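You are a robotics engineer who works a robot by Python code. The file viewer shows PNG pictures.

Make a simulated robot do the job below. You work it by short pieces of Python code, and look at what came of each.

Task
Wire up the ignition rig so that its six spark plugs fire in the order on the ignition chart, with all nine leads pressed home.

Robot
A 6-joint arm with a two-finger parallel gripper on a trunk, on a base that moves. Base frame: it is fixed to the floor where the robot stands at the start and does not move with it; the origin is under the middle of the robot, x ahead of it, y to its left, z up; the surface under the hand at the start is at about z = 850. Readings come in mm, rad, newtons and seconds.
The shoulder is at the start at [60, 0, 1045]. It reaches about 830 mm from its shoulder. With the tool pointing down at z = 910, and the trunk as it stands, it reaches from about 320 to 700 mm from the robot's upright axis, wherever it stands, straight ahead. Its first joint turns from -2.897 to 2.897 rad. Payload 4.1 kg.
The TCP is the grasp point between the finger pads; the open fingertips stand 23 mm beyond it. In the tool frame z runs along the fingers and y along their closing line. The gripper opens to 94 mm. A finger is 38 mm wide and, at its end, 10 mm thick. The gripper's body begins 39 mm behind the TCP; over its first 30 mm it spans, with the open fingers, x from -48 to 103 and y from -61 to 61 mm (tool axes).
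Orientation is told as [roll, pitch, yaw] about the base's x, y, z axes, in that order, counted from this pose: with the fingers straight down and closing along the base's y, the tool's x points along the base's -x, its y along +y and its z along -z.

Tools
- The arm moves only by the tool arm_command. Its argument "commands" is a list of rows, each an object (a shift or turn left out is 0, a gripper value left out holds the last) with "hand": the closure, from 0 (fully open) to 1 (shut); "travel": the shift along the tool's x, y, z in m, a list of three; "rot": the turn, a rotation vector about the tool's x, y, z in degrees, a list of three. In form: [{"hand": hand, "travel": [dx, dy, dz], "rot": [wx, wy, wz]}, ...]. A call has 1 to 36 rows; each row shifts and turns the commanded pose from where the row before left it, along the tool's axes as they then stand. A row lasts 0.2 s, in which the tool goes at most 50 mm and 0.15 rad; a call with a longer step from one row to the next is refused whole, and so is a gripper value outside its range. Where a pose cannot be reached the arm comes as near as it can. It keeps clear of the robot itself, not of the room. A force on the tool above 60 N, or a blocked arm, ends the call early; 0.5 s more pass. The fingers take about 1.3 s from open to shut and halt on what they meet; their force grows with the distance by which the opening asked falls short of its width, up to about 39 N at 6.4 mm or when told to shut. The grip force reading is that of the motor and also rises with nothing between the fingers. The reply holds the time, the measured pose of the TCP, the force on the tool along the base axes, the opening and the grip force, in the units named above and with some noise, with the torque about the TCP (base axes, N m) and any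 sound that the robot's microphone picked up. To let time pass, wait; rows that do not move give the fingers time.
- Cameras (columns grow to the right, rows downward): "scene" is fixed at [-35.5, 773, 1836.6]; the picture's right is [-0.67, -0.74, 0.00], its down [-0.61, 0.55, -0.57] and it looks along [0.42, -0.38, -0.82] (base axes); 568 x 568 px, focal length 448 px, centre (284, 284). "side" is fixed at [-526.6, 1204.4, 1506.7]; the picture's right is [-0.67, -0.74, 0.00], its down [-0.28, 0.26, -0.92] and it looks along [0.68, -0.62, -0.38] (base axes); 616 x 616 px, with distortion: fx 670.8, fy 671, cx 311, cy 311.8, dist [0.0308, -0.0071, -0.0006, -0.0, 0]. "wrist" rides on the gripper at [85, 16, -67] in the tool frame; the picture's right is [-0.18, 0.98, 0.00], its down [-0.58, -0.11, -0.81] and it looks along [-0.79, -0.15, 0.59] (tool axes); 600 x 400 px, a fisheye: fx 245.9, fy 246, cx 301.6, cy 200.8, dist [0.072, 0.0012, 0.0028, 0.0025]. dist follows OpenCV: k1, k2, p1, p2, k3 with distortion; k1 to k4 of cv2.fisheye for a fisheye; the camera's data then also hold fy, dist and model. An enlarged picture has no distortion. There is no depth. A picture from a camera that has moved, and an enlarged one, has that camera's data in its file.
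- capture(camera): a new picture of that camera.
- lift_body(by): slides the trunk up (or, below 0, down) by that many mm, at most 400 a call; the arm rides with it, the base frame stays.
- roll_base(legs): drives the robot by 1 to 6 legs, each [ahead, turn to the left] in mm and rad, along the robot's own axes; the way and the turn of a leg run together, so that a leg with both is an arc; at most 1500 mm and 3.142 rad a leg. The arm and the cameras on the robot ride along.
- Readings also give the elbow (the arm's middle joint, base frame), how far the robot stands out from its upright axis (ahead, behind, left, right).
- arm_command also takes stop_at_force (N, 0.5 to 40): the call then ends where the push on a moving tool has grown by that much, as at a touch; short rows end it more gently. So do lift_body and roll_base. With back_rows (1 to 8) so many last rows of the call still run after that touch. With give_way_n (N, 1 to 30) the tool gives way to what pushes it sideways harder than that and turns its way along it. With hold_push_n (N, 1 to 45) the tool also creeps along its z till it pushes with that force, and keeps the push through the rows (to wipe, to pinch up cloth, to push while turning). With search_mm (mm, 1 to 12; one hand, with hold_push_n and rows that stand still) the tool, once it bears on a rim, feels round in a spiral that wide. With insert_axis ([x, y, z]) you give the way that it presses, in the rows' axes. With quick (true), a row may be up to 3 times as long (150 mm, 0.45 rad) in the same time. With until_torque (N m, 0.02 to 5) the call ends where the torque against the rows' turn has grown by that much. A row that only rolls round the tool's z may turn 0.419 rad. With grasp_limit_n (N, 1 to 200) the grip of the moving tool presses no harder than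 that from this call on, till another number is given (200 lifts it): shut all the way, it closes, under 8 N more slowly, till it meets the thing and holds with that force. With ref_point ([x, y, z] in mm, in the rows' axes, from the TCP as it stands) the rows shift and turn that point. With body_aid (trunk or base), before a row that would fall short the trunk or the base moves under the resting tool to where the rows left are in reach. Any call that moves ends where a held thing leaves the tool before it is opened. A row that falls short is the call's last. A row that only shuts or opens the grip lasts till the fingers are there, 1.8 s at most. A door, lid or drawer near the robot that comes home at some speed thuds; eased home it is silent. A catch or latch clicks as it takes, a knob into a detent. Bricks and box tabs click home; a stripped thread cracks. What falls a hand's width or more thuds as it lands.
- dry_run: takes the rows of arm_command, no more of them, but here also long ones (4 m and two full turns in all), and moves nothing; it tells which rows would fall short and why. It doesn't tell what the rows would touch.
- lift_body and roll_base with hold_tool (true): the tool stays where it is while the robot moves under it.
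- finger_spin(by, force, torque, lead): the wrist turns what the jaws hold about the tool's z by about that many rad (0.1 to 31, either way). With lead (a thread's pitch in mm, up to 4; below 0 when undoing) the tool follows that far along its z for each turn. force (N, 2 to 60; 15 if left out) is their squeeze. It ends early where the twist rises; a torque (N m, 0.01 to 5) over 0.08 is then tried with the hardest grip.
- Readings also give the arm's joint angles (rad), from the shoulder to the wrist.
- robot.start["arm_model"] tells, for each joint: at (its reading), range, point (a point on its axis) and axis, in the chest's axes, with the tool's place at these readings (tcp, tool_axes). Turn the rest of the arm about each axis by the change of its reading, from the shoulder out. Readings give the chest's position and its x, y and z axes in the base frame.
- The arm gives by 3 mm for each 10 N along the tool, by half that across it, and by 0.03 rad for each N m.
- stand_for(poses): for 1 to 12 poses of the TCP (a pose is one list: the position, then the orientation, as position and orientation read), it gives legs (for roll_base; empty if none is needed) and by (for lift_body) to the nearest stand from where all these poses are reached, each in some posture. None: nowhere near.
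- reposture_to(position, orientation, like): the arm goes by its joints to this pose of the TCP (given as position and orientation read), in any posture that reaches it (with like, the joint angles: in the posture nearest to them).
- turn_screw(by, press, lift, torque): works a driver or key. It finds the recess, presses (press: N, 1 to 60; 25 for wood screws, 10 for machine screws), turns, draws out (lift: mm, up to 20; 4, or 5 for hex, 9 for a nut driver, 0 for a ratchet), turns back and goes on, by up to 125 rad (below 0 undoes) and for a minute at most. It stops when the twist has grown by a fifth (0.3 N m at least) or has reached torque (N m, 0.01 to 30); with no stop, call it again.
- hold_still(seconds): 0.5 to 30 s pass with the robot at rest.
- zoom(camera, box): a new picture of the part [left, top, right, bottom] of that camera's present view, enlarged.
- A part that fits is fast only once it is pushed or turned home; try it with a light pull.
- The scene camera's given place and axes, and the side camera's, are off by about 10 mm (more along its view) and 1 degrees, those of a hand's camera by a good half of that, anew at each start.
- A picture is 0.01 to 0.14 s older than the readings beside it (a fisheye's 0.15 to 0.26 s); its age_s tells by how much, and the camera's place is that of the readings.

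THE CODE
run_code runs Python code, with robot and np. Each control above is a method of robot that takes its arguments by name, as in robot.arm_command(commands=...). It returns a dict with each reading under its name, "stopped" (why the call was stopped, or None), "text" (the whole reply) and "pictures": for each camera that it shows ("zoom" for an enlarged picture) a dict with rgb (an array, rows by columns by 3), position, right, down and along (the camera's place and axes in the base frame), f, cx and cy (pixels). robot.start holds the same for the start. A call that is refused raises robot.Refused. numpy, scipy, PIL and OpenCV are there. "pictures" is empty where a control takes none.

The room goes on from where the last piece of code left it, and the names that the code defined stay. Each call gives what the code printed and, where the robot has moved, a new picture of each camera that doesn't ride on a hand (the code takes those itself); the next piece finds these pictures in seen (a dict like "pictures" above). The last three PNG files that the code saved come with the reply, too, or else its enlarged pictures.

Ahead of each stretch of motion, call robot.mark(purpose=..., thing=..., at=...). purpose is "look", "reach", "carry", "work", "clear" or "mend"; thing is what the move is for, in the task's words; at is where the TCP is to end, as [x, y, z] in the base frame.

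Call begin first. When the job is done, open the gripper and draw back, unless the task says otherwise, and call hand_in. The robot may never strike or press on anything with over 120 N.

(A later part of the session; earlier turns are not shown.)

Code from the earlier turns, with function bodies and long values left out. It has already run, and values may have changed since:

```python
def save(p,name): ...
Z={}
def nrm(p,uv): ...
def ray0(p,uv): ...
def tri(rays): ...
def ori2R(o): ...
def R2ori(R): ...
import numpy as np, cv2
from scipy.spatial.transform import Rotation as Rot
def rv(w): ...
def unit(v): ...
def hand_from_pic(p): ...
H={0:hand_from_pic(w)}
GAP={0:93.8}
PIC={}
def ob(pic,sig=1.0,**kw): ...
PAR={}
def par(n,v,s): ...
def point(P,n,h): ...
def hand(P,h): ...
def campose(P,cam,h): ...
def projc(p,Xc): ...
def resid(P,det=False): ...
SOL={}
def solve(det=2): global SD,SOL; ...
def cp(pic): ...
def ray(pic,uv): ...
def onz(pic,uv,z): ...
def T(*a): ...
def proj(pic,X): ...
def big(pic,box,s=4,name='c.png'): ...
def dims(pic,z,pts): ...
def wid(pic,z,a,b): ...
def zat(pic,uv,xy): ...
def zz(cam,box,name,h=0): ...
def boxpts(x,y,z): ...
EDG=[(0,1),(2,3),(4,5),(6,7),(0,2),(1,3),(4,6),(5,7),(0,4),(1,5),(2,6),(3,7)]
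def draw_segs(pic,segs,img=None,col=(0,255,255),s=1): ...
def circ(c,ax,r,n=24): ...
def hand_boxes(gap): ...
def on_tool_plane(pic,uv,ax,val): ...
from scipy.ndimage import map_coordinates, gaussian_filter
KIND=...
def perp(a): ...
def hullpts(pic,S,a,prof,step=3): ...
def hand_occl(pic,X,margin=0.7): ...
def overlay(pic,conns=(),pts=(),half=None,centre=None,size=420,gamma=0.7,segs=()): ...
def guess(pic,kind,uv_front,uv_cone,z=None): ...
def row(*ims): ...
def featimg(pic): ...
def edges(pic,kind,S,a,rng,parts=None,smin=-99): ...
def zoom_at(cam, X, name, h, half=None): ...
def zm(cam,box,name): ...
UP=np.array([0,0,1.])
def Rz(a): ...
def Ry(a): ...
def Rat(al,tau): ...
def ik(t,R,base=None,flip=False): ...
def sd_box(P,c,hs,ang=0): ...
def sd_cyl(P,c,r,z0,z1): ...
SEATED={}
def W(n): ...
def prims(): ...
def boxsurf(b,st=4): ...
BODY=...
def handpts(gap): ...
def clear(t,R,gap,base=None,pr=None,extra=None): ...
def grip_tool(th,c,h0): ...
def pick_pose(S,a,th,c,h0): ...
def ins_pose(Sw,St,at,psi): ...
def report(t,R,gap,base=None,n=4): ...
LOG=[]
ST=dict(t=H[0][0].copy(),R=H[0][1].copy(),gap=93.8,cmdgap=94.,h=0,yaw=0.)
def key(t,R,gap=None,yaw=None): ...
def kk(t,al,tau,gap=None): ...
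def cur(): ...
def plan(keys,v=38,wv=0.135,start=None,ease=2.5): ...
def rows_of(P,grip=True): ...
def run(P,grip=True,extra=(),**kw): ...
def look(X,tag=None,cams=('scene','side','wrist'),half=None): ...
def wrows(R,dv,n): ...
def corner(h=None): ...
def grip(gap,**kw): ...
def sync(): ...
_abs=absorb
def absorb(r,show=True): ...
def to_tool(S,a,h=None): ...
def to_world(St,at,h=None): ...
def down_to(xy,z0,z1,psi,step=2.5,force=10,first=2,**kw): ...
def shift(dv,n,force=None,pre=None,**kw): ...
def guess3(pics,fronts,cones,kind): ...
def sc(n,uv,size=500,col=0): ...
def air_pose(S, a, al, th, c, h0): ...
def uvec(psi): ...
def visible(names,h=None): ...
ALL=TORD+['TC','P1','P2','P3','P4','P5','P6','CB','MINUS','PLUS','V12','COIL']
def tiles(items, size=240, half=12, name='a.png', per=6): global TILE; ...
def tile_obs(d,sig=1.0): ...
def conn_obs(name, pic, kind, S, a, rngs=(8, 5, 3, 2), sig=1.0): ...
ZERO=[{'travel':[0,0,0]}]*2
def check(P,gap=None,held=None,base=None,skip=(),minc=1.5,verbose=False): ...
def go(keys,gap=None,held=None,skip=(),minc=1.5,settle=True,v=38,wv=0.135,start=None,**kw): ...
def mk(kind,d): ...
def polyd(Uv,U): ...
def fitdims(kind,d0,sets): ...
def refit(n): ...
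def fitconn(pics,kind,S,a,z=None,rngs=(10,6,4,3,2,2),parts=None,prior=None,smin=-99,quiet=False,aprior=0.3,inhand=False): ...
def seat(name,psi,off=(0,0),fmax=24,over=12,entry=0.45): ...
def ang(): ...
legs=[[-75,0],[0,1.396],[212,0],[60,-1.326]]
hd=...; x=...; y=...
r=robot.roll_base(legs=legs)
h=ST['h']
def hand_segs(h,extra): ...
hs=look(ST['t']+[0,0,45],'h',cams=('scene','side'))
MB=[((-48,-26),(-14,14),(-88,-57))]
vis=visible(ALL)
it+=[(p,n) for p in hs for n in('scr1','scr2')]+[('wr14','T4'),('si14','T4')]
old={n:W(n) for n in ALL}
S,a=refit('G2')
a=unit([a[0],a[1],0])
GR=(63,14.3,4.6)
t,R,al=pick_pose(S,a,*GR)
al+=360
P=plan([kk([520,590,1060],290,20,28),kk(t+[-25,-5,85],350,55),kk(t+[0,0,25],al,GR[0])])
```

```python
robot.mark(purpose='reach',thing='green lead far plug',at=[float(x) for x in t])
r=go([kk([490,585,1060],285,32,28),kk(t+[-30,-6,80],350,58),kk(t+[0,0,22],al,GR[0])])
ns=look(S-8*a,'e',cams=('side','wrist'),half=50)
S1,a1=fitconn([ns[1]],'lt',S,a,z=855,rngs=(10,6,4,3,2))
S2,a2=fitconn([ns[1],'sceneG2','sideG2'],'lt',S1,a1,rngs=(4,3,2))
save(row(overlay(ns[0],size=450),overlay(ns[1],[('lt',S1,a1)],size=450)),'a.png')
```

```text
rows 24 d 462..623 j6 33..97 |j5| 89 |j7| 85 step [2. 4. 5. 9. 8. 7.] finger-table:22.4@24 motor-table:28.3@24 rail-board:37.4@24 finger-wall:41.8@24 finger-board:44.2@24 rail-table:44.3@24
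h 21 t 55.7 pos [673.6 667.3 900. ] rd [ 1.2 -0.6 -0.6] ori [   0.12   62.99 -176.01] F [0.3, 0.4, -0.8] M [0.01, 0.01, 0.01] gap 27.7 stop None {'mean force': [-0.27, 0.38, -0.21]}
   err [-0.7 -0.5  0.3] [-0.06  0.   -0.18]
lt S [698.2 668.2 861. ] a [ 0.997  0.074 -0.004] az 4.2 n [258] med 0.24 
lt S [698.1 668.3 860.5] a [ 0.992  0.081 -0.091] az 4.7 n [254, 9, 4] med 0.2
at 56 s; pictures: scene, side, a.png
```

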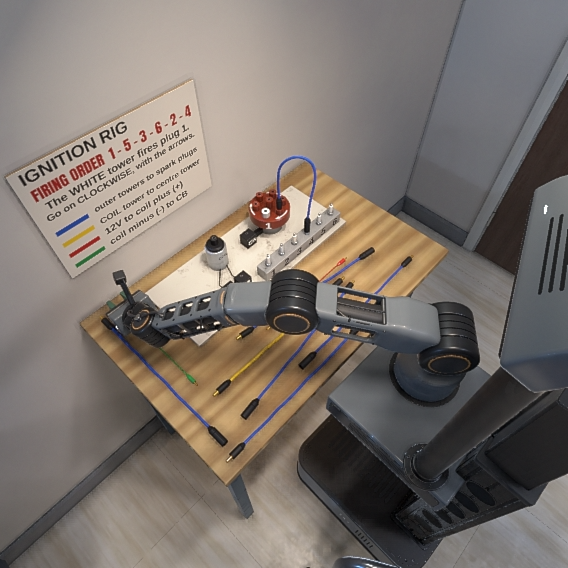

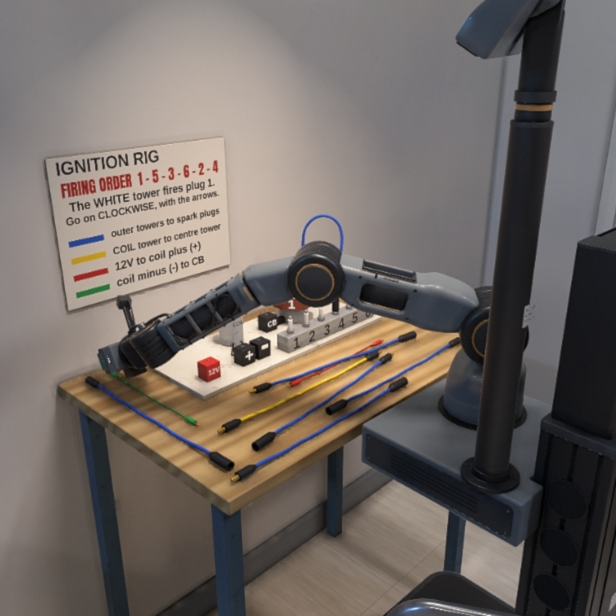

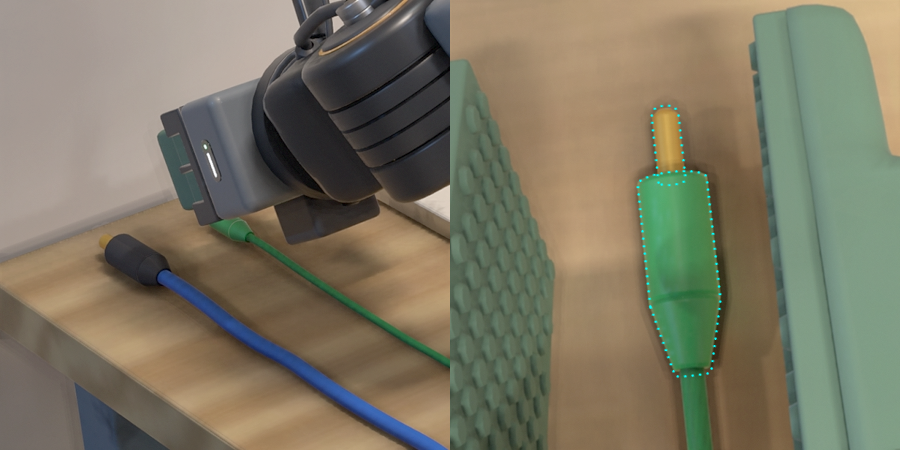

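```python
def flat_from_wrist(pic,kind,S,a,rngs=(10,6,4,3,2)):
    z=850+KIND[kind]['r']; S1,a1=fitconn([pic],kind,S,a,rngs=rngs,quiet=True,prior=lambda S,a:np.tile([a[2]*40],40))
    p=onz(pic,proj(pic,S1),z); q=onz(pic,proj(pic,S1-a1*KIND[kind]['L']),z); print('flat',p.round(1),'fit z %.1f'%S1[2],'len %.1f'%np.linalg.norm(p-q),'az %.1f'%np.degrees(np.arctan2(*(p-q)[1::-1])),'shift',(p-S).round(1)); return p,unit(p-q),(S1,a1)
S,a,_=flat_from_wrist(ns[1],'lt',S,a)
def land(S,a,GR,gap,back=0.3):
    t,R,al=pick_pose(S,a,*GR); al+=360*np.round((ang()[0]-al)/360); lift=KIND[CURK]['r']-GR[2]
    A=cur(); B=kk(t+[0,0,3-lift],al,GR[0],gap); P=plan([B],v=9,ease=1.5); assert check(P,minc=1.5)
    run(P); e=(B[:3]-ST['t'])*[1,1,0]
    r=robot.arm_command(commands=wrows(ST['R'],e*0.8+[0,0,-1],1)+wrows(ST['R'],[0,0,-6],8)+wrows(ST['R'],[0,0,back],1),stop_at_force=2.5,back_rows=1); absorb(r); print('corner',corner().round(1))
CURK='lt'; land(S,a,GR,22,back=0.3)
St,at=to_tool(S,a); print(St,at,grip_tool(*GR))
r=grip(0); ns=look(S-8*a,'e',cams=('side','wrist'),half=50)
save(row(overlay(ns[0],size=450),overlay(ns[1],[('lt',S,a)],size=450)),'a.png')
```

```text
flat [699.8 668.9 855. ] fit z 861.4 len 18.5 az 4.2 shift [-0.6 -0.8  0. ]
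rows 4 d 609..611 j6 33..33 |j5| 92 |j7| 71 step [0. 1. 0. 1. 0. 1.] finger-table:3.0@4 motor-table:8.9@4 rail-board:22.1@4 rail-table:24.9@4 neck-table:35.6@4 finger-board:41.9@3
h 22 t 57.5 pos [672.2 667.5 881.4] rd [ 2.2 -0.6  0.5] ori [   0.43   63.05 -175.2 ] F [-1.3, 0.2, 0.3] M [0.03, -0.02, 0.01] gap 22.1 stop None {}
   err [-1.5  0.5  1. ] [-0.19 -0.06  0.21]
h 23 t 59.9 pos [676.  667.3 878. ] rd [ 0.9  0.9 -0.3] ori [   0.49   63.01 -175.19] F [0.6, -0.5, 1.3] M [0.01, -0.01, 0.03] gap 21.7 stop None {'a touch in row 8; it went on from row 10': ''}
corner [687.8 668.1 850.6]
[-9.652  0.091 31.713] [0.454 0.003 0.891] (array([-8.409,  0.   , 33.653]), array([0.454, 0.   , 0.891]))
h 24 t 60.9 pos [675.9 667.6 878. ] rd [ 0.9  0.9 -0.3] ori [   0.48   63.02 -175.18] F [0.0, 0.4, 0.0] M [0.02, 0.01, 0.0] gap 9.2 stop None {'mean force': [0.04, 0.01, 0.44]}
at 61 s; pictures: scene, side, a.png
```

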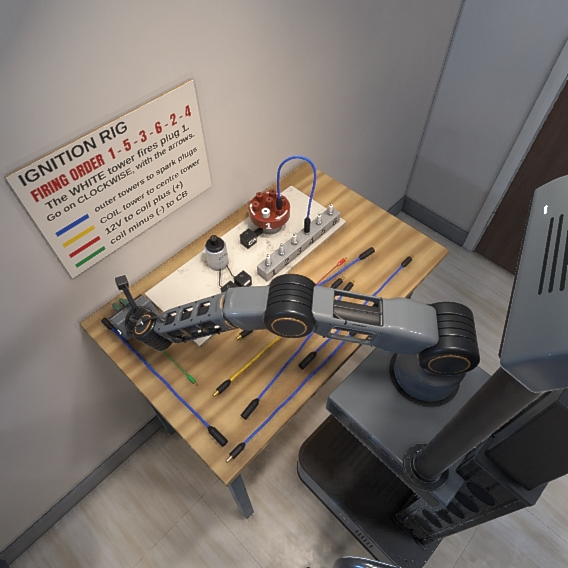

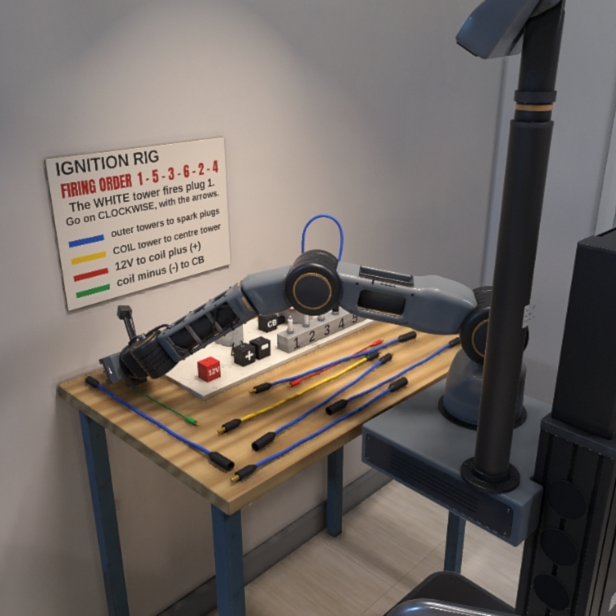

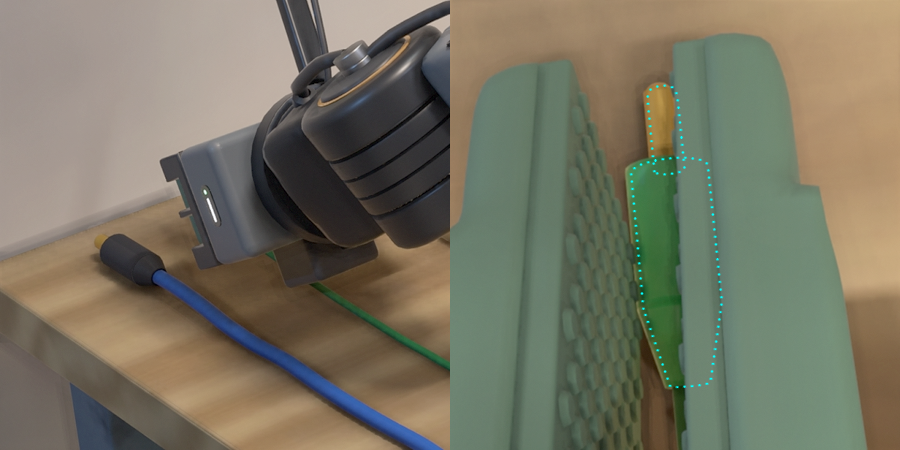

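```python
robot.mark(purpose='mend',thing='grip on green lead plug',at=[float(x) for x in ST['t']-2.1*a])
r=robot.arm_command(commands=[{'hand':1-17/94}]+wrows(ST['R'],-2.1*a,2)+ZERO); ST['cmdgap']=17; absorb(r)
def cval(S,a,th):
    St,at=to_tool(S,a); d=St-[-19,0,23]; U=np.array([at[2],0,-at[0]]); return round(d@at,1),round(d@U,1),round(d[1],1)
ns=look(S-8*a,'e',cams=('wrist',),half=50); S,a,_=flat_from_wrist(ns[0],'lt',S,a); print('c,h0,y',cval(S,a,63))
save(overlay(ns[0],[('lt',S,a)],size=400),'a.png')
```

```text
h 25 t 62.5 pos [672.7 667.8 877.5] rd [1.9 0.4 0.2] ori [   0.23   63.14 -175.28] F [-1.1, 0.0, 0.2] M [0.03, 0.04, 0.02] gap 17.0 stop None {'mean force': [0.11, 0.45, -0.26]}
flat [698.  669.2 855. ] fit z 858.1 len 18.1 az 4.5 shift [-1.8  0.3  0. ]
c,h0,y (np.float64(13.4), np.float64(4.9), np.float64(0.6))
at 63 s; pictures: scene, side, a.png
```

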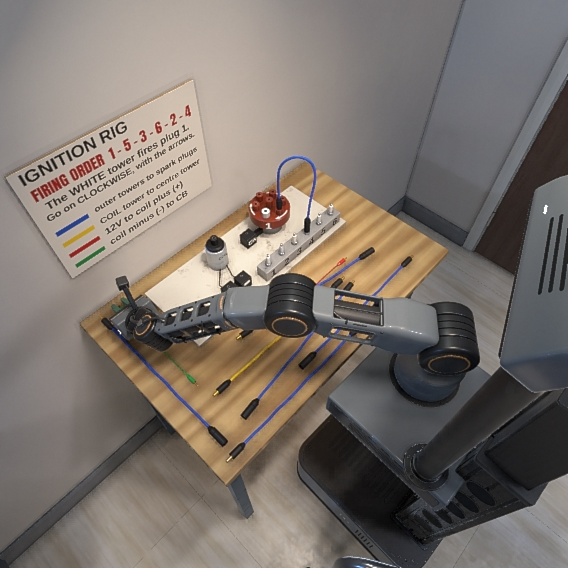

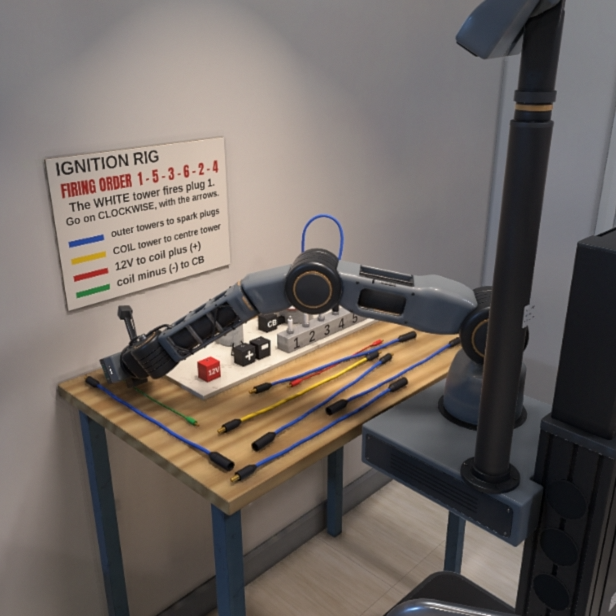

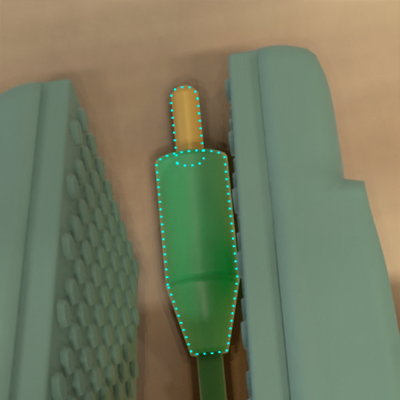

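```python
def ortho(pic,c,half,res=0.25,z=850):
    g=np.arange(-half,half,res); X,Y=np.meshgrid(c[0]+g,c[1]+g); U=proj(pic,np.stack([X,Y,np.full_like(X,z)],-1)).astype(np.float32)
    return cv2.remap(Z[pic]['rgb'].astype(np.uint8),U[...,0],U[...,1],cv2.INTER_CUBIC)
Fp=refit('Fp')
for hh in(21,24,25):
    pic='w%d'%hh; S_,a_=fitconn([pic],'ht',*Fp,rngs=(4,3,2,2),quiet=True,aprior=0.003); print(hh,onz(pic,proj(pic,S_-14*a_),857.5).round(2),'H',H[hh][0].round(1),'reading',LOG[hh-1]['position'],LOG[hh-1]['joint angles'])
save(row(*[ortho('w%d'%hh,[700,690],60,0.3) for hh in(21,24,25)]),'a.png')
```

```text
21 [681.08 717.77 857.5 ] H [673.6 667.3 900. ] reading [674.8, 666.7, 899.4] [-0.689, 1.182, 0.0, 0.953, -1.555, 0.579, -1.25]
24 [681.98 718.89 857.5 ] H [675.9 667.6 878. ] reading [676.8, 668.5, 877.7] [-0.684, 1.236, 0.0, 0.92, -1.592, 0.569, -1.215]
25 [680.9  719.09 857.5 ] H [672.7 667.8 877.5] reading [674.6, 668.2, 877.7] [-0.688, 1.227, 0.0, 0.934, -1.602, 0.571, -1.201]
at 63 s; pictures: a.png
```

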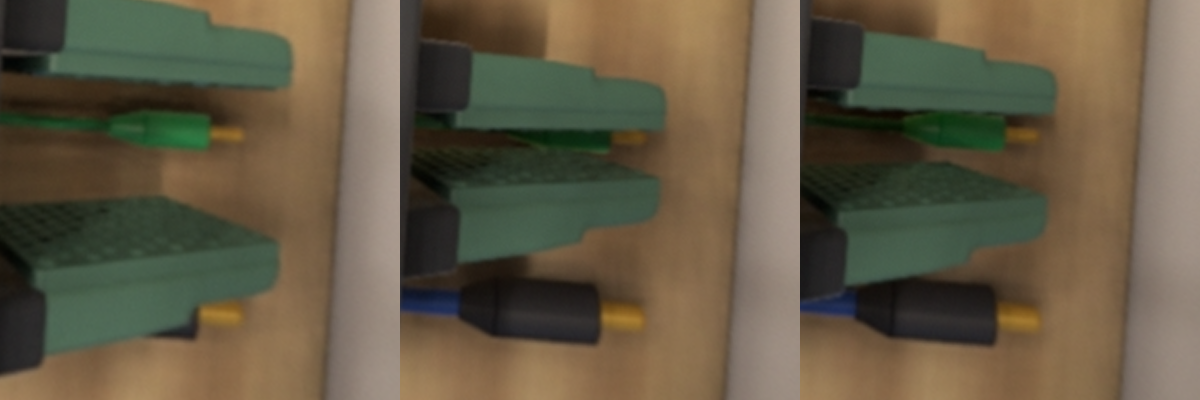

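```python
AM=robot.start['arm_model']
def fk(q,cpos,cax):
    t=np.array(AM['tcp'],float); R=np.array(AM['tool_axes'],float).T
    for i in range(6,-1,-1):
        ax=np.array(AM['axis'][i],float)
        if np.linalg.norm(ax)<.5: continue
        Q=rv(unit(ax)*(q[i]-AM['at'][i])); p=np.array(AM['point'][i]); t=p+Q@(t-p); R=Q@R
    C=np.array(cax,float).T; return np.array(cpos)+C@t,C@R
rows_=[]
for hh in range(1,ST['h']+1):
    L=LOG[hh-1]; t_,R_=fk(L['joint angles'],L['chest position'],L['chest axes']); rows_.append(np.r_[hh,t_-H[hh][0],t_-L['position'],np.degrees(Rot.from_matrix(R_@H[hh][1].T).as_rotvec()),np.degrees(Rot.from_matrix(R_@ori2R(L['orientation']).T).as_rotvec())])
rows_=np.array(rows_); print(rows_[[1,2,3,5,6,7,8,13,14,15,16,17,20,21,22,23,24]].round(2)); print(rows_[:,1:].mean(0).round(2),rows_[:,1:].std(0).round(2))
```

```text
[[ 2.    1.3   0.44 -0.4  -0.92 -0.5  -0.18  0.01 -0.05  0.02 -0.04 -0.03  0.09]
 [ 3.    1.56  0.6  -0.77 -0.17  0.65 -0.9  -0.03  0.01 -0.01  0.07  0.    0.06]
 [ 4.    1.57  0.55 -0.77 -0.08  0.5  -0.9  -0.05  0.09  0.07 -0.11  0.02  0.06]
 [ 6.    1.27 -0.83 -1.09 -0.11 -0.24 -1.67  0.07 -0.09 -0.23 -0.11  0.11 -0.23]
 [ 7.    2.31  0.07  0.3   0.36 -0.08 -0.09  0.08 -0.02 -0.01 -0.02  0.06 -0.08]
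 [ 8.    1.49 -0.1   0.94  1.55  0.04  1.51  0.16 -0.01 -0.06  0.04  0.04 -0.12]
 [ 9.    1.87  1.21  0.62  0.49  0.41  0.14 -0.11 -0.14  0.05  0.01  0.02  0.16]
 [14.    1.05  0.62 -0.73  0.48 -0.69 -1.69 -0.05 -0.1   0.1   0.08  0.03  0.09]
 [15.    1.59  0.55 -1.83  0.62 -0.1  -0.29 -0.05 -0.05 -0.01 -0.1   0.04  0.02]
 [16.    2.31  0.66  1.83  0.18 -0.43  0.72 -0.16  0.    0.   -0.1   0.07 -0.03]
 [17.    1.58  0.31 -0.16  0.57 -0.5  -1.25 -0.17 -0.02 -0.08 -0.    0.13 -0.04]
 [18.    2.96  1.41  1.2   0.88  0.18 -0.92 -0.05 -0.06  0.1  -0.05 -0.08  0.09]
 [21.   -0.26  1.36 -0.17 -1.48  1.94  0.46  0.01  0.06  0.07  0.01  0.03  0.06]
 [22.    0.66  1.4   0.8  -1.5   2.03  0.32  0.04  0.03  0.13 -0.03  0.    0.01]
 [23.   -0.11  0.76 -1.1  -1.03 -0.18 -0.81  0.06  0.14 -0.   -0.08  0.09 -0.02]
 [24.   -0.14  0.46 -1.14 -1.03 -0.47 -0.85  0.05  0.15 -0.01 -0.06  0.15 -0.08]
 [25.    0.65  1.45  0.92 -1.28  1.08  0.69  0.05  0.17 -0.04  0.08  0.05 -0.01]]
[ 1.24  0.63 -0.09  0.09  0.08 -0.4   0.01 -0.02 -0.    0.01  0.02  0.01] [0.83 0.6  0.9  1.03 0.75 0.78 0.09 0.09 0.08 0.09 0.08 0.09]
at 63 s; pictures: none, as the robot has not moved
```

```python
def fuse(hh):
    L=LOG[hh-1]; t0,R0_=hand_from_pic(Z['w%d'%hh]); t1,R1=fk(L['joint angles'],L['chest position'],L['chest axes']); t2=np.array(L['position']); R2=ori2R(L['orientation'])
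    return (t0+t1-[1.1,0.65,-0.05]+t2-[1.15,0.55,0.3])/3, Rot.from_matrix(np.array([R0_,R1,R2])).mean().as_matrix()
for hh in range(1,ST['h']+1): H[hh]=fuse(hh)
for k in PAR:
    if k[0]=='h' and k[1:].isdigit(): par(k,np.zeros(6),[.35,.35,.35,.0008,.0008,.0008] if k!='h0' else [.55,.55,.55,.001,.001,.001])
_abs0=_abs
def _abs(r,show=False):
    _abs0(r,False); H[ST['h']]=fuse(ST['h']); ST['R']=H[ST['h']][1]
sync(); solve(3)
S,a,_=flat_from_wrist(ns[0],'lt',S,a); print('c,h0,y',cval(S,a,63))
St,at=to_tool(S,a); St[1]=0; at[1]=0; at=unit(at); HELD=('lt',St,at); print(HELD)
r=grip(0); ns=look(S-8*a,'e',cams=('wrist',),half=50)
save(overlay(ns[0],[('lt',*to_world(St,at))],size=400),'a.png')
t,R=ins_pose(W('MINUS'),St,at,184); report(t,R,9.4)
```

```text
s_hand fLp [-6.4  0.5]
rms 0.5118633992244765
flat [698.4 669.4 855. ] fit z 858.4 len 18.2 az 4.5 shift [0.4 0.2 0. ]
c,h0,y (np.float64(13.7), np.float64(4.6), np.float64(0.6))
('lt', array([-8.69,  0.  , 33.15]), array([0.453, 0.   , 0.891]))
h 26 t 63.5 pos [672.7 668.  877.1] rd [1.9 0.4 0.4] ori [   0.32   62.98 -175.28] F [-0.5, 0.0, -0.7] M [-0.01, 0.0, -0.04] gap 8.9 stop None {'mean force': [-0.04, 0.16, -0.05]}
 t [520. 394. 926.] d 401 q [-17.  23. 117. -27.  16.  41.] [(0.8, 'finger', 'MINUS'), (12.8, 'finger', 'PLUS'), (34.6, 'finger', 'board'), (35.2, 'rail', 'P1')]
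at 64 s; pictures: scene, side, a.png
```

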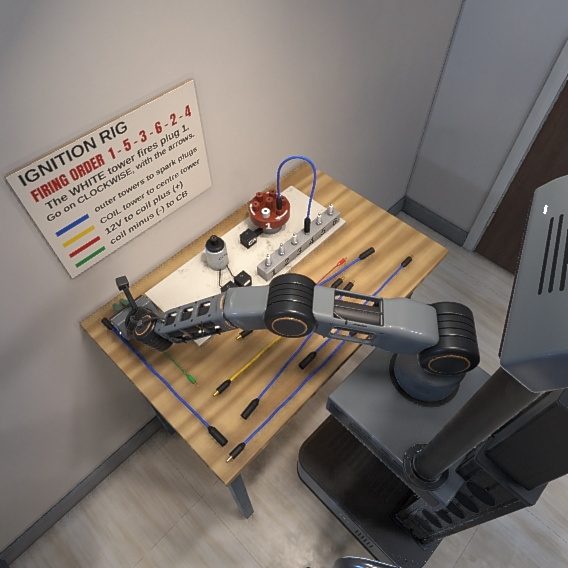

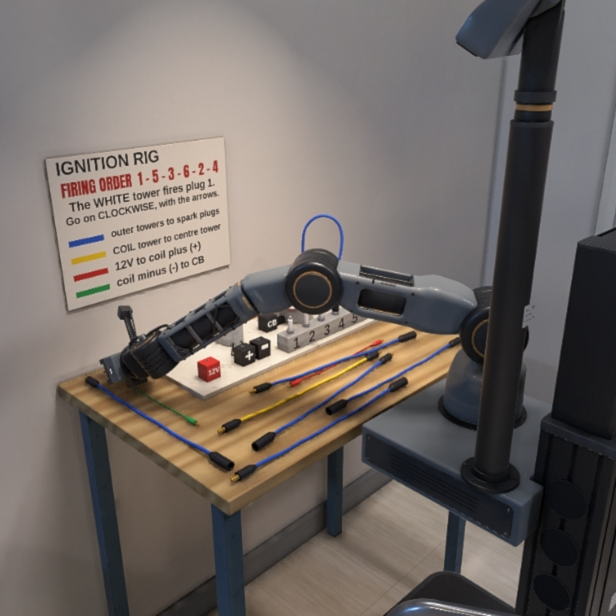

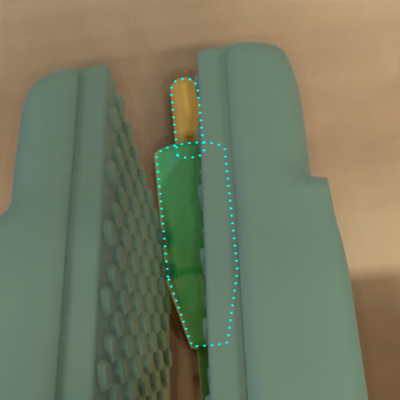

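```python
t,R=ins_pose(W('MINUS')+(11+6)*UP,St,at,184); t0=ST['t'].copy(); al0,tau0=ang()
robot.mark(purpose='carry',thing='green lead plug to coil minus',at=[float(x) for x in t])
keys=[kk(t0+[-15,-2,45],al0-3,tau0-6),kk([540,610,985],300,25),kk([455,490,985],225,-2),kk(t+[-30,12,22],186,-20),key(t,R)]
r=go(keys,gap=9.4,held=HELD,wv=0.125)
ns=look(W('MINUS')+10*UP)
save(row(*[overlay(n,[('lt',*to_world(St,at))],[W('MINUS')],centre=W('MINUS')+12*UP,half=28,size=450) for n in ns]),'a.png')
```

```text
rows 32 d 402..622 j6 18..82 |j5| 92 |j7| 95 step [ 2.  4.  5. 14.  7. 10.] held-table:-0.6@0 finger-table:-0.3@0 motor-table:5.7@0 held-MINUS:5.9@32 finger-MINUS:15.3@32 finger-PLUS:19.9@32
h 27 t 70.5 pos [519.2 394.7 941.7] rd [2.1 0.8 1.2] ori [  0.09 -26.91   4.09] F [-0.2, 0.5, 0.1] M [0.02, 0.01, 0.01] gap 8.9 stop None {'mean force': [0.69, -0.13, -0.67]}
   err [-0.5  0.3 -1.1] [0.08 0.04 0.14]
at 71 s; pictures: scene, side, a.png
```

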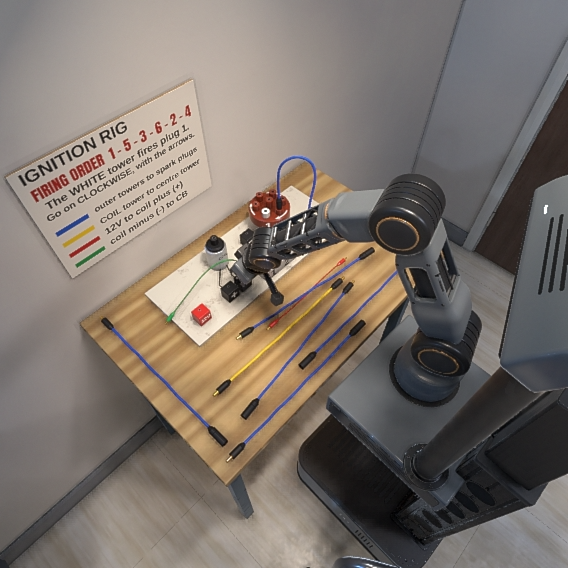

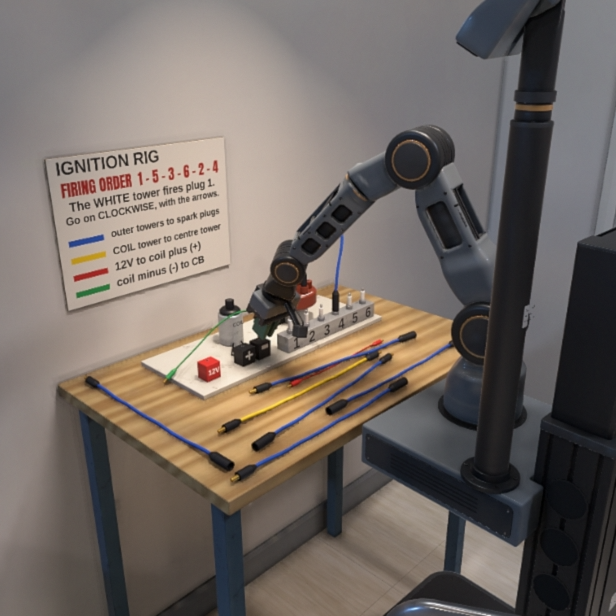

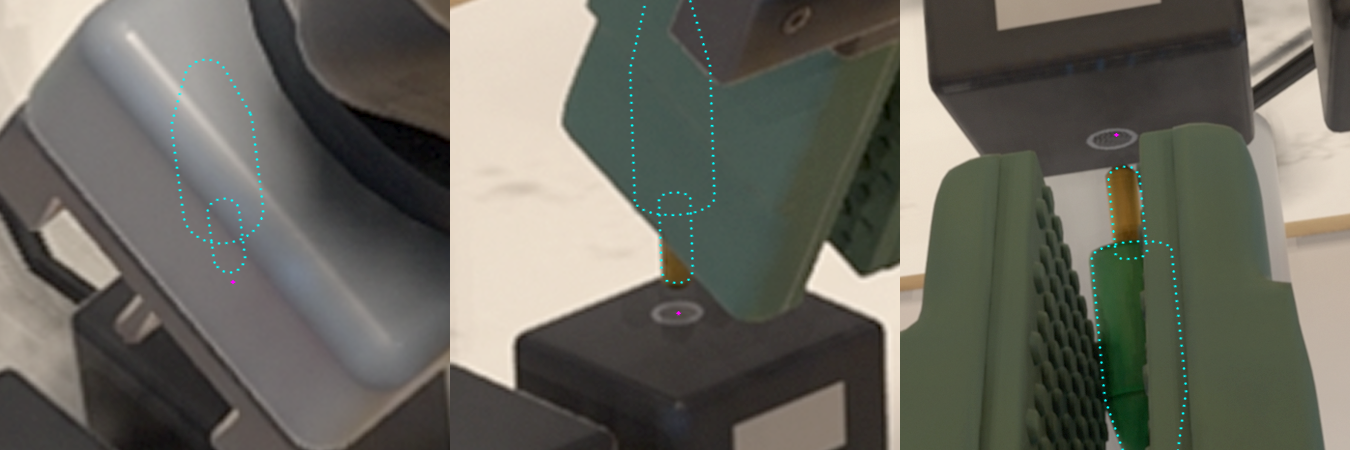

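```python
def ring_off(pic,name,rng=2.0):
    X=W(name); lt=name in('CB','MINUS','PLUS','V12'); rr=2.2 if lt else 3.75
    g=gaussian_filter(Z[pic]['rgb'].astype(np.float32).min(-1),0.7); an=np.linspace(0,2*np.pi,60,endpoint=False); C=np.c_[np.cos(an),np.sin(an),0*an]
    mmpx=((X-cp(pic)[0])@cp(pic)[1][:,2])/Z[pic]['f']; Ui=proj(pic,X+C*(rr-0.7)); Uo=proj(pic,X+C*(rr+0.45)); ok=~hand_occl(pic,X+C*rr,0.2)
    if ok.sum()<20: return None
    s=np.arange(-rng,rng,0.05)/mmpx; dx,dy=np.meshgrid(s,s); f=lambda U:map_coordinates(g,[U[ok,1][None,None]+dy[...,None],U[ok,0][None,None]+dx[...,None]],order=1)
    sc_=np.minimum(f(Uo)-f(Ui),60).mean(-1); sc_=gaussian_filter(sc_,2); i=np.unravel_index(sc_.argmax(),sc_.shape)
    return np.array([dx[i],dy[i]]) if sc_[i]>4 else None
def align(name,pics,show=True,sp=0.8):
    k,St,at=HELD; S,a=to_world(St,at); tip=S+a*max(KIND[k]['tip']-1,0); X=W(name); A=[np.eye(3)/sp]; b=[np.zeros(3)]; ims=[]
    for p in pics:
        mmpx=((X-cp(p)[0])@cp(p)[1][:,2])/Z[p]['f']
        try:
            if k=='boot':
                Sp,_=fitconn([p],'plug',X,UP,rngs=(5,3,2),aprior=0.001,quiet=True,prior=lambda S_,a_:np.tile(((S_-X)@unit(X-cp(p)[0]))*2,10)); eh=proj(p,Sp)-proj(p,X)
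            else: eh=ring_off(p,name)
            S2,a2=fitconn([p],k,S,a,rngs=(5,3,2),quiet=True,aprior=0.01,prior=lambda S_,a_:np.tile(((S_-S)@unit(S-cp(p)[0]))*2,10),smin=-12 if k!='boot' else -99)
            et=proj(p,S2+a2*max(KIND[k]['tip']-1,0))-proj(p,tip)
        except Exception as e: print(p,'failed',e); continue
        if eh is None: print(p,'no hole'); continue
        print(p,'hole mm',(eh*mmpx).round(2),'tip mm',(et*mmpx).round(2))
        J=np.array([proj(p,X+d*0.1)-proj(p,X) for d in np.eye(3)]).T*10; sg=0.15/mmpx if p[0]=='w' else 0.25/mmpx
        A.append(J/sg); b.append((eh-et)/sg)
        o,d=ray(p,proj(p,X)+eh); Xh=o+d*np.linalg.norm(X-o)
        ims.append(overlay(p,[(k,S2,a2)]+([('plug',Sp,UP)] if k=='boot' else []),[Xh],centre=X+8*UP,half=22 if k!='boot' else 30,size=360))
    d=np.linalg.lstsq(np.vstack(A),np.concatenate(b),rcond=None)[0]; print('hole_eff - W',d.round(2),' move',(X+d-tip).round(2))
    if show and ims: save(row(*ims),'a.png')
    return d
d=align('MINUS',ns[1:])
```

```text
si27 hole mm [-0.2  0. ] tip mm [0.21 0.48]
wr27 hole mm [-0.7   0.55] tip mm [-0.2  0. ]
hole_eff - W [ 1.05 -0.52  0.05]  move [ 1.62 -0.95 -5.78]
at 71 s; pictures: a.png
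```

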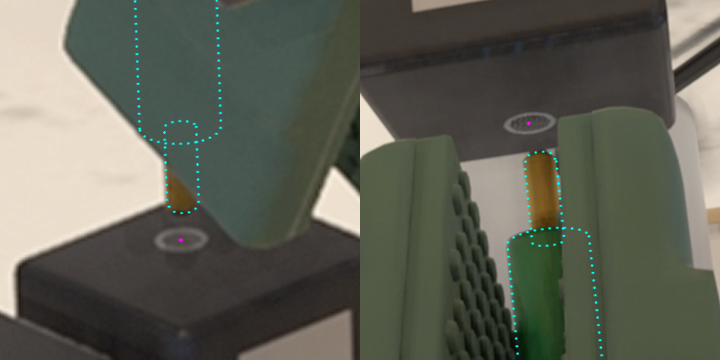

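```python
def seat(name,psi,off=(0,0),fmax=22,over=11,f1=5):
    k,St,at=HELD; hole=W(name); xy=hole[:2]+np.array(off)[:2]
    zs=hole[2]-(29.2 if k=='boot' else 0); depth=29.2 if k=='boot' else KIND[k]['tip']
    robot.mark(purpose='work',thing='press lead end home in '+NAMES[name],at=[float(x) for x in ins_pose(np.r_[xy,zs],St,at,psi)[0]])
    z1=zs+{'boot':9,'ht':6.5,'lt':4.5}[k]
    r=down_to(xy,zs+depth+2.5,z1,psi,step=3 if k=='boot' else 2,force=f1)
    S=to_world(St,at)[0]
    if S[2]>zs+depth-{'boot':12,'ht':2.2,'lt':2.2}[k]: print('DID NOT ENTER'); return False
    zc=S[2] if r['stopped'] else z1; d=zc-zs+over; F=np.array(r['wrist_force'])
    r=shift([0,0,-d],int(np.ceil(d/2.2)),force=fmax,pre=np.r_[np.clip(F[:2]*0.25,-1,1)*(np.abs(F[:2])>1.2),0])
    ST['over']=0 if r['stopped'] else to_world(St,at)[0][2]-(zc-d); print('   seat z target %.1f over %.1f'%(zs,ST['over']))
    return 'heard' in r
NAMES={'MINUS':'coil minus','PLUS':'coil plus','V12':'12V','CB':'CB','COIL':'COIL tower','TC':'centre tower'}
for i in range(1,7): NAMES['P%d'%i]='spark plug %d'%i; NAMES['T%d'%i]='tower for plug %d'%i
def shot(name,cams=('side','wrist'),half=25):
    ns=look(W(name)+8*UP,cams=cams)
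    save(row(*[overlay(n,[(HELD[0],*to_world(*HELD[1:]))] if HELD else [],centre=W(name)+(8 if name[0]!='P' or name=='PLUS' else -15)*UP,half=half,size=380) for n in ns]),'a.png'); return ns
ok=seat('MINUS',184,off=(0.7,-0.5),fmax=16,over=7); ns=shot('MINUS')
```

```text
h 28 t 73.1 pos [520.7 394.4 936.1] rd [ 1.8  0.8 -0.8] ori [  0.17 -26.98   4.08] F [0.2, 1.4, 0.1] M [0.02, 0.01, 0.02] gap 8.9 stop stopped in row 6: the force on the tool changed by as much as was asked; the commanded pose now lies on the row's line, as far along as the tool got {'stopped in row 6': "the force on the tool changed by as much as was asked; the commanded pose now lies on the row's line, as far along as the tool got"}
   err [0.3 0.5 5.8] [ 0.16 -0.02  0.16]
   S [543.5 396.1 910.5]
DID NOT ENTER
at 73 s; pictures: scene, side, a.png
```

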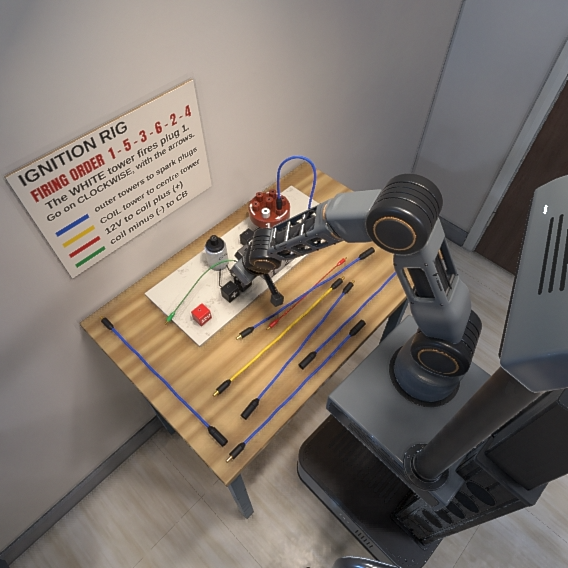

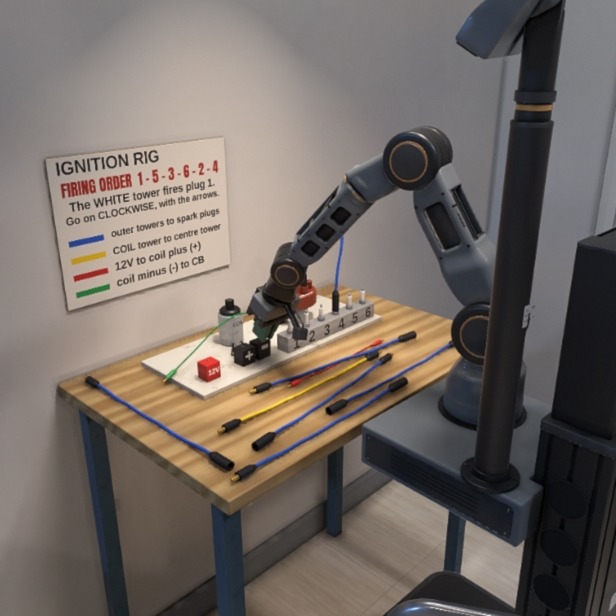

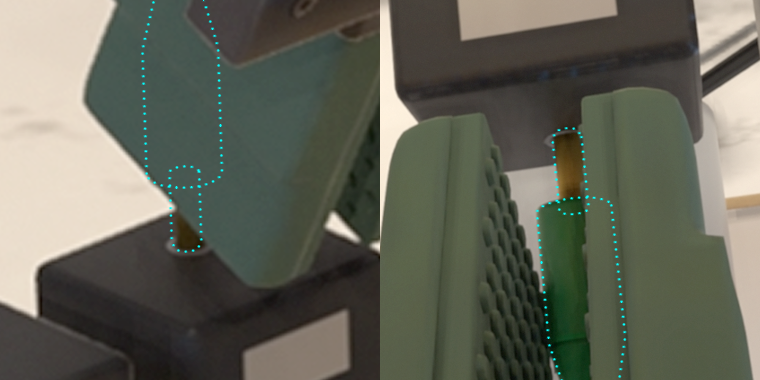

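```python
h=ST['h']; zoom_at('wrist',W('MINUS'),'wz',h,30)
save(row(overlay(ns[0],centre=W('MINUS')+2*UP,half=8,size=480,gamma=0.55),overlay('wz',centre=W('MINUS')+2*UP,half=8,size=480,gamma=0.55),overlay('wr27',centre=W('MINUS')+3*UP,half=8,size=480,gamma=0.55)),'a.png')
```

```text
at 73 s; pictures: a.png
```

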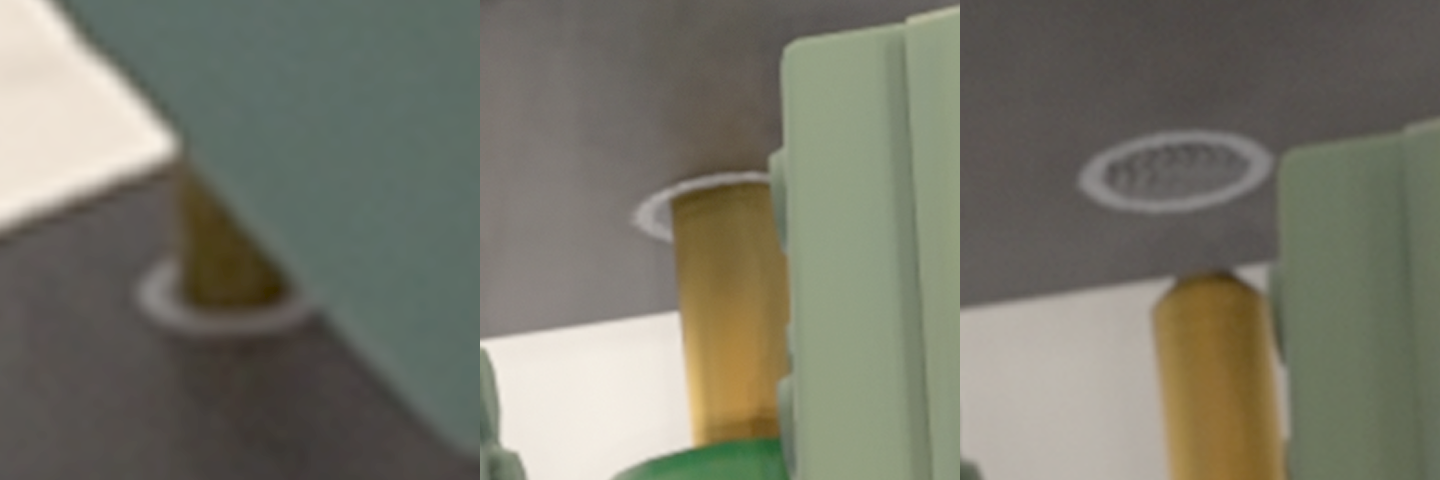

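```python
z0=to_world(St,at)[0][2]; r=shift([0,0,-17],9,force=16); ns=shot('MINUS')
```

```text
h 29 t 75.1 pos [520.5 394.2 925.7] rd [0.8 0.8 0.5] ori [  0.44 -27.74   3.72] F [-3.4, 2.1, 13.8] M [0.05, -0.25, 0.03] gap 8.9 stop None {'heard': 'snap'}
   S [543.6 395.9 900.4]
at 75 s; pictures: scene, side, a.png
```

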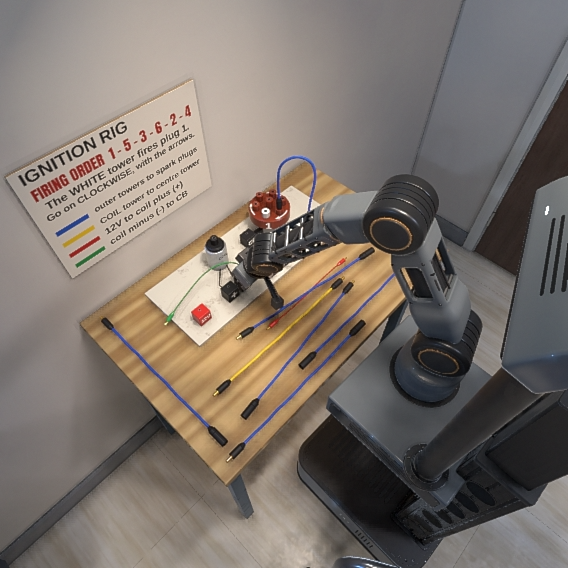

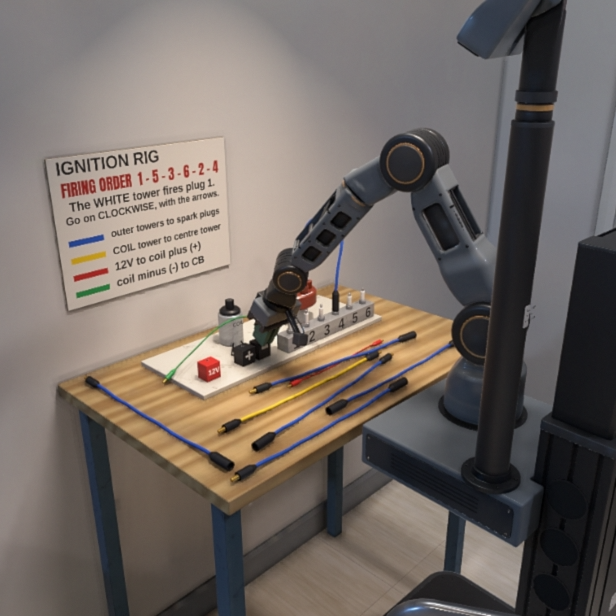

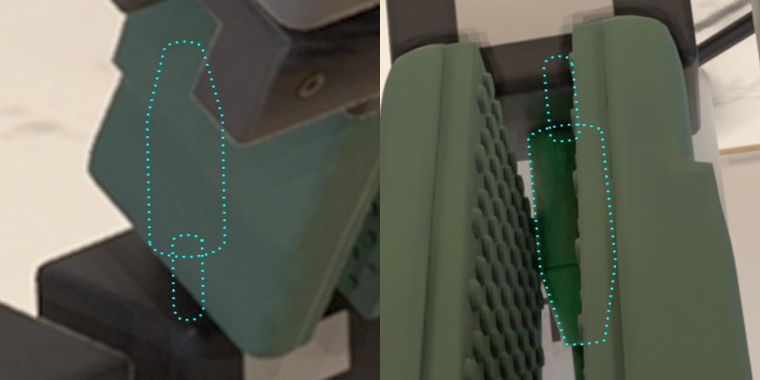

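```python
def tug(name,up):
    robot.mark(purpose='work',thing='light pull on the lead in '+NAMES[name],at=[float(x) for x in ST['t']+[0,0,1]])
    z0=to_world(*HELD[1:])[0][2]; r=robot.arm_command(commands=wrows(ST['R'],[0,0,up],4)+ZERO); absorb(r); z=to_world(*HELD[1:])[0][2]; print('   rose %.1f'%(z-z0)); assert z-z0<1.6; SEATED[name]=HELD[0]
tug('MINUS',8); HELD=None
t0=ST['t'].copy(); al0,tau0=ang()
robot.mark(purpose='clear',thing='green lead in coil minus',at=[460,450,1000])
grip(20)
r=go([kk(t0+35*uvec(al0)+25*UP,al0,tau0+3),kk([455,455,1000],178,-12,26)],skip=[('finger','MINUS')])
X=np.array([580,590,875.]); ns=look(X,'e',cams=('scene','side')); zoom_at('wrist',X,'wr%de'%ST['h'],ST['h'],45); ns.append('wr%de'%ST['h'])
save(row(*[overlay(n,[],size=500) for n in ns]),'a.png')
```

```text
h 30 t 76.4 pos [521.1 393.5 925.7] rd [0.6 1.6 0.9] ori [  0.44 -26.88   3.68] F [-0.1, 2.5, -3.0] M [0.11, -0.01, 0.05] gap 8.9 stop None {'mean force': [0.08, 3.04, -2.92]}
   rose -0.4
h 31 t 77.2 pos [521.2 391.8 926.9] rd [1.2 1.3 0.4] ori [  0.41 -26.93   3.66] F [-0.2, -0.1, -0.7] M [-0.02, -0.02, -0.01] gap 19.9 stop None {'mean force': [0.04, 1.16, -1.08]}
rows 6 d 383..427 j6 15..45 |j5| 26 |j7| 39 step [4. 4. 4. 7. 9. 4.] finger-MINUS:0.8@0 finger-c_MINUS:2.3@0 finger-PLUS:10.0@0 finger-row:28.0@0 rail-P1:33.6@0 finger-board:35.6@0
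h 32 t 79.0 pos [454.8 456.4 998.4] rd [ 0.4  0.2 -1. ] ori [ -0.3  -12.27  -1.71] F [-0.6, 0.3, -0.4] M [0.01, 0.02, 0.0] gap 26.1 stop None {'mean force': [0.38, 0.42, 0.07]}
   err [-0.2  1.4 -1.6] [-0.31 -0.26  0.22]
at 79 s; pictures: scene, side, a.png
```

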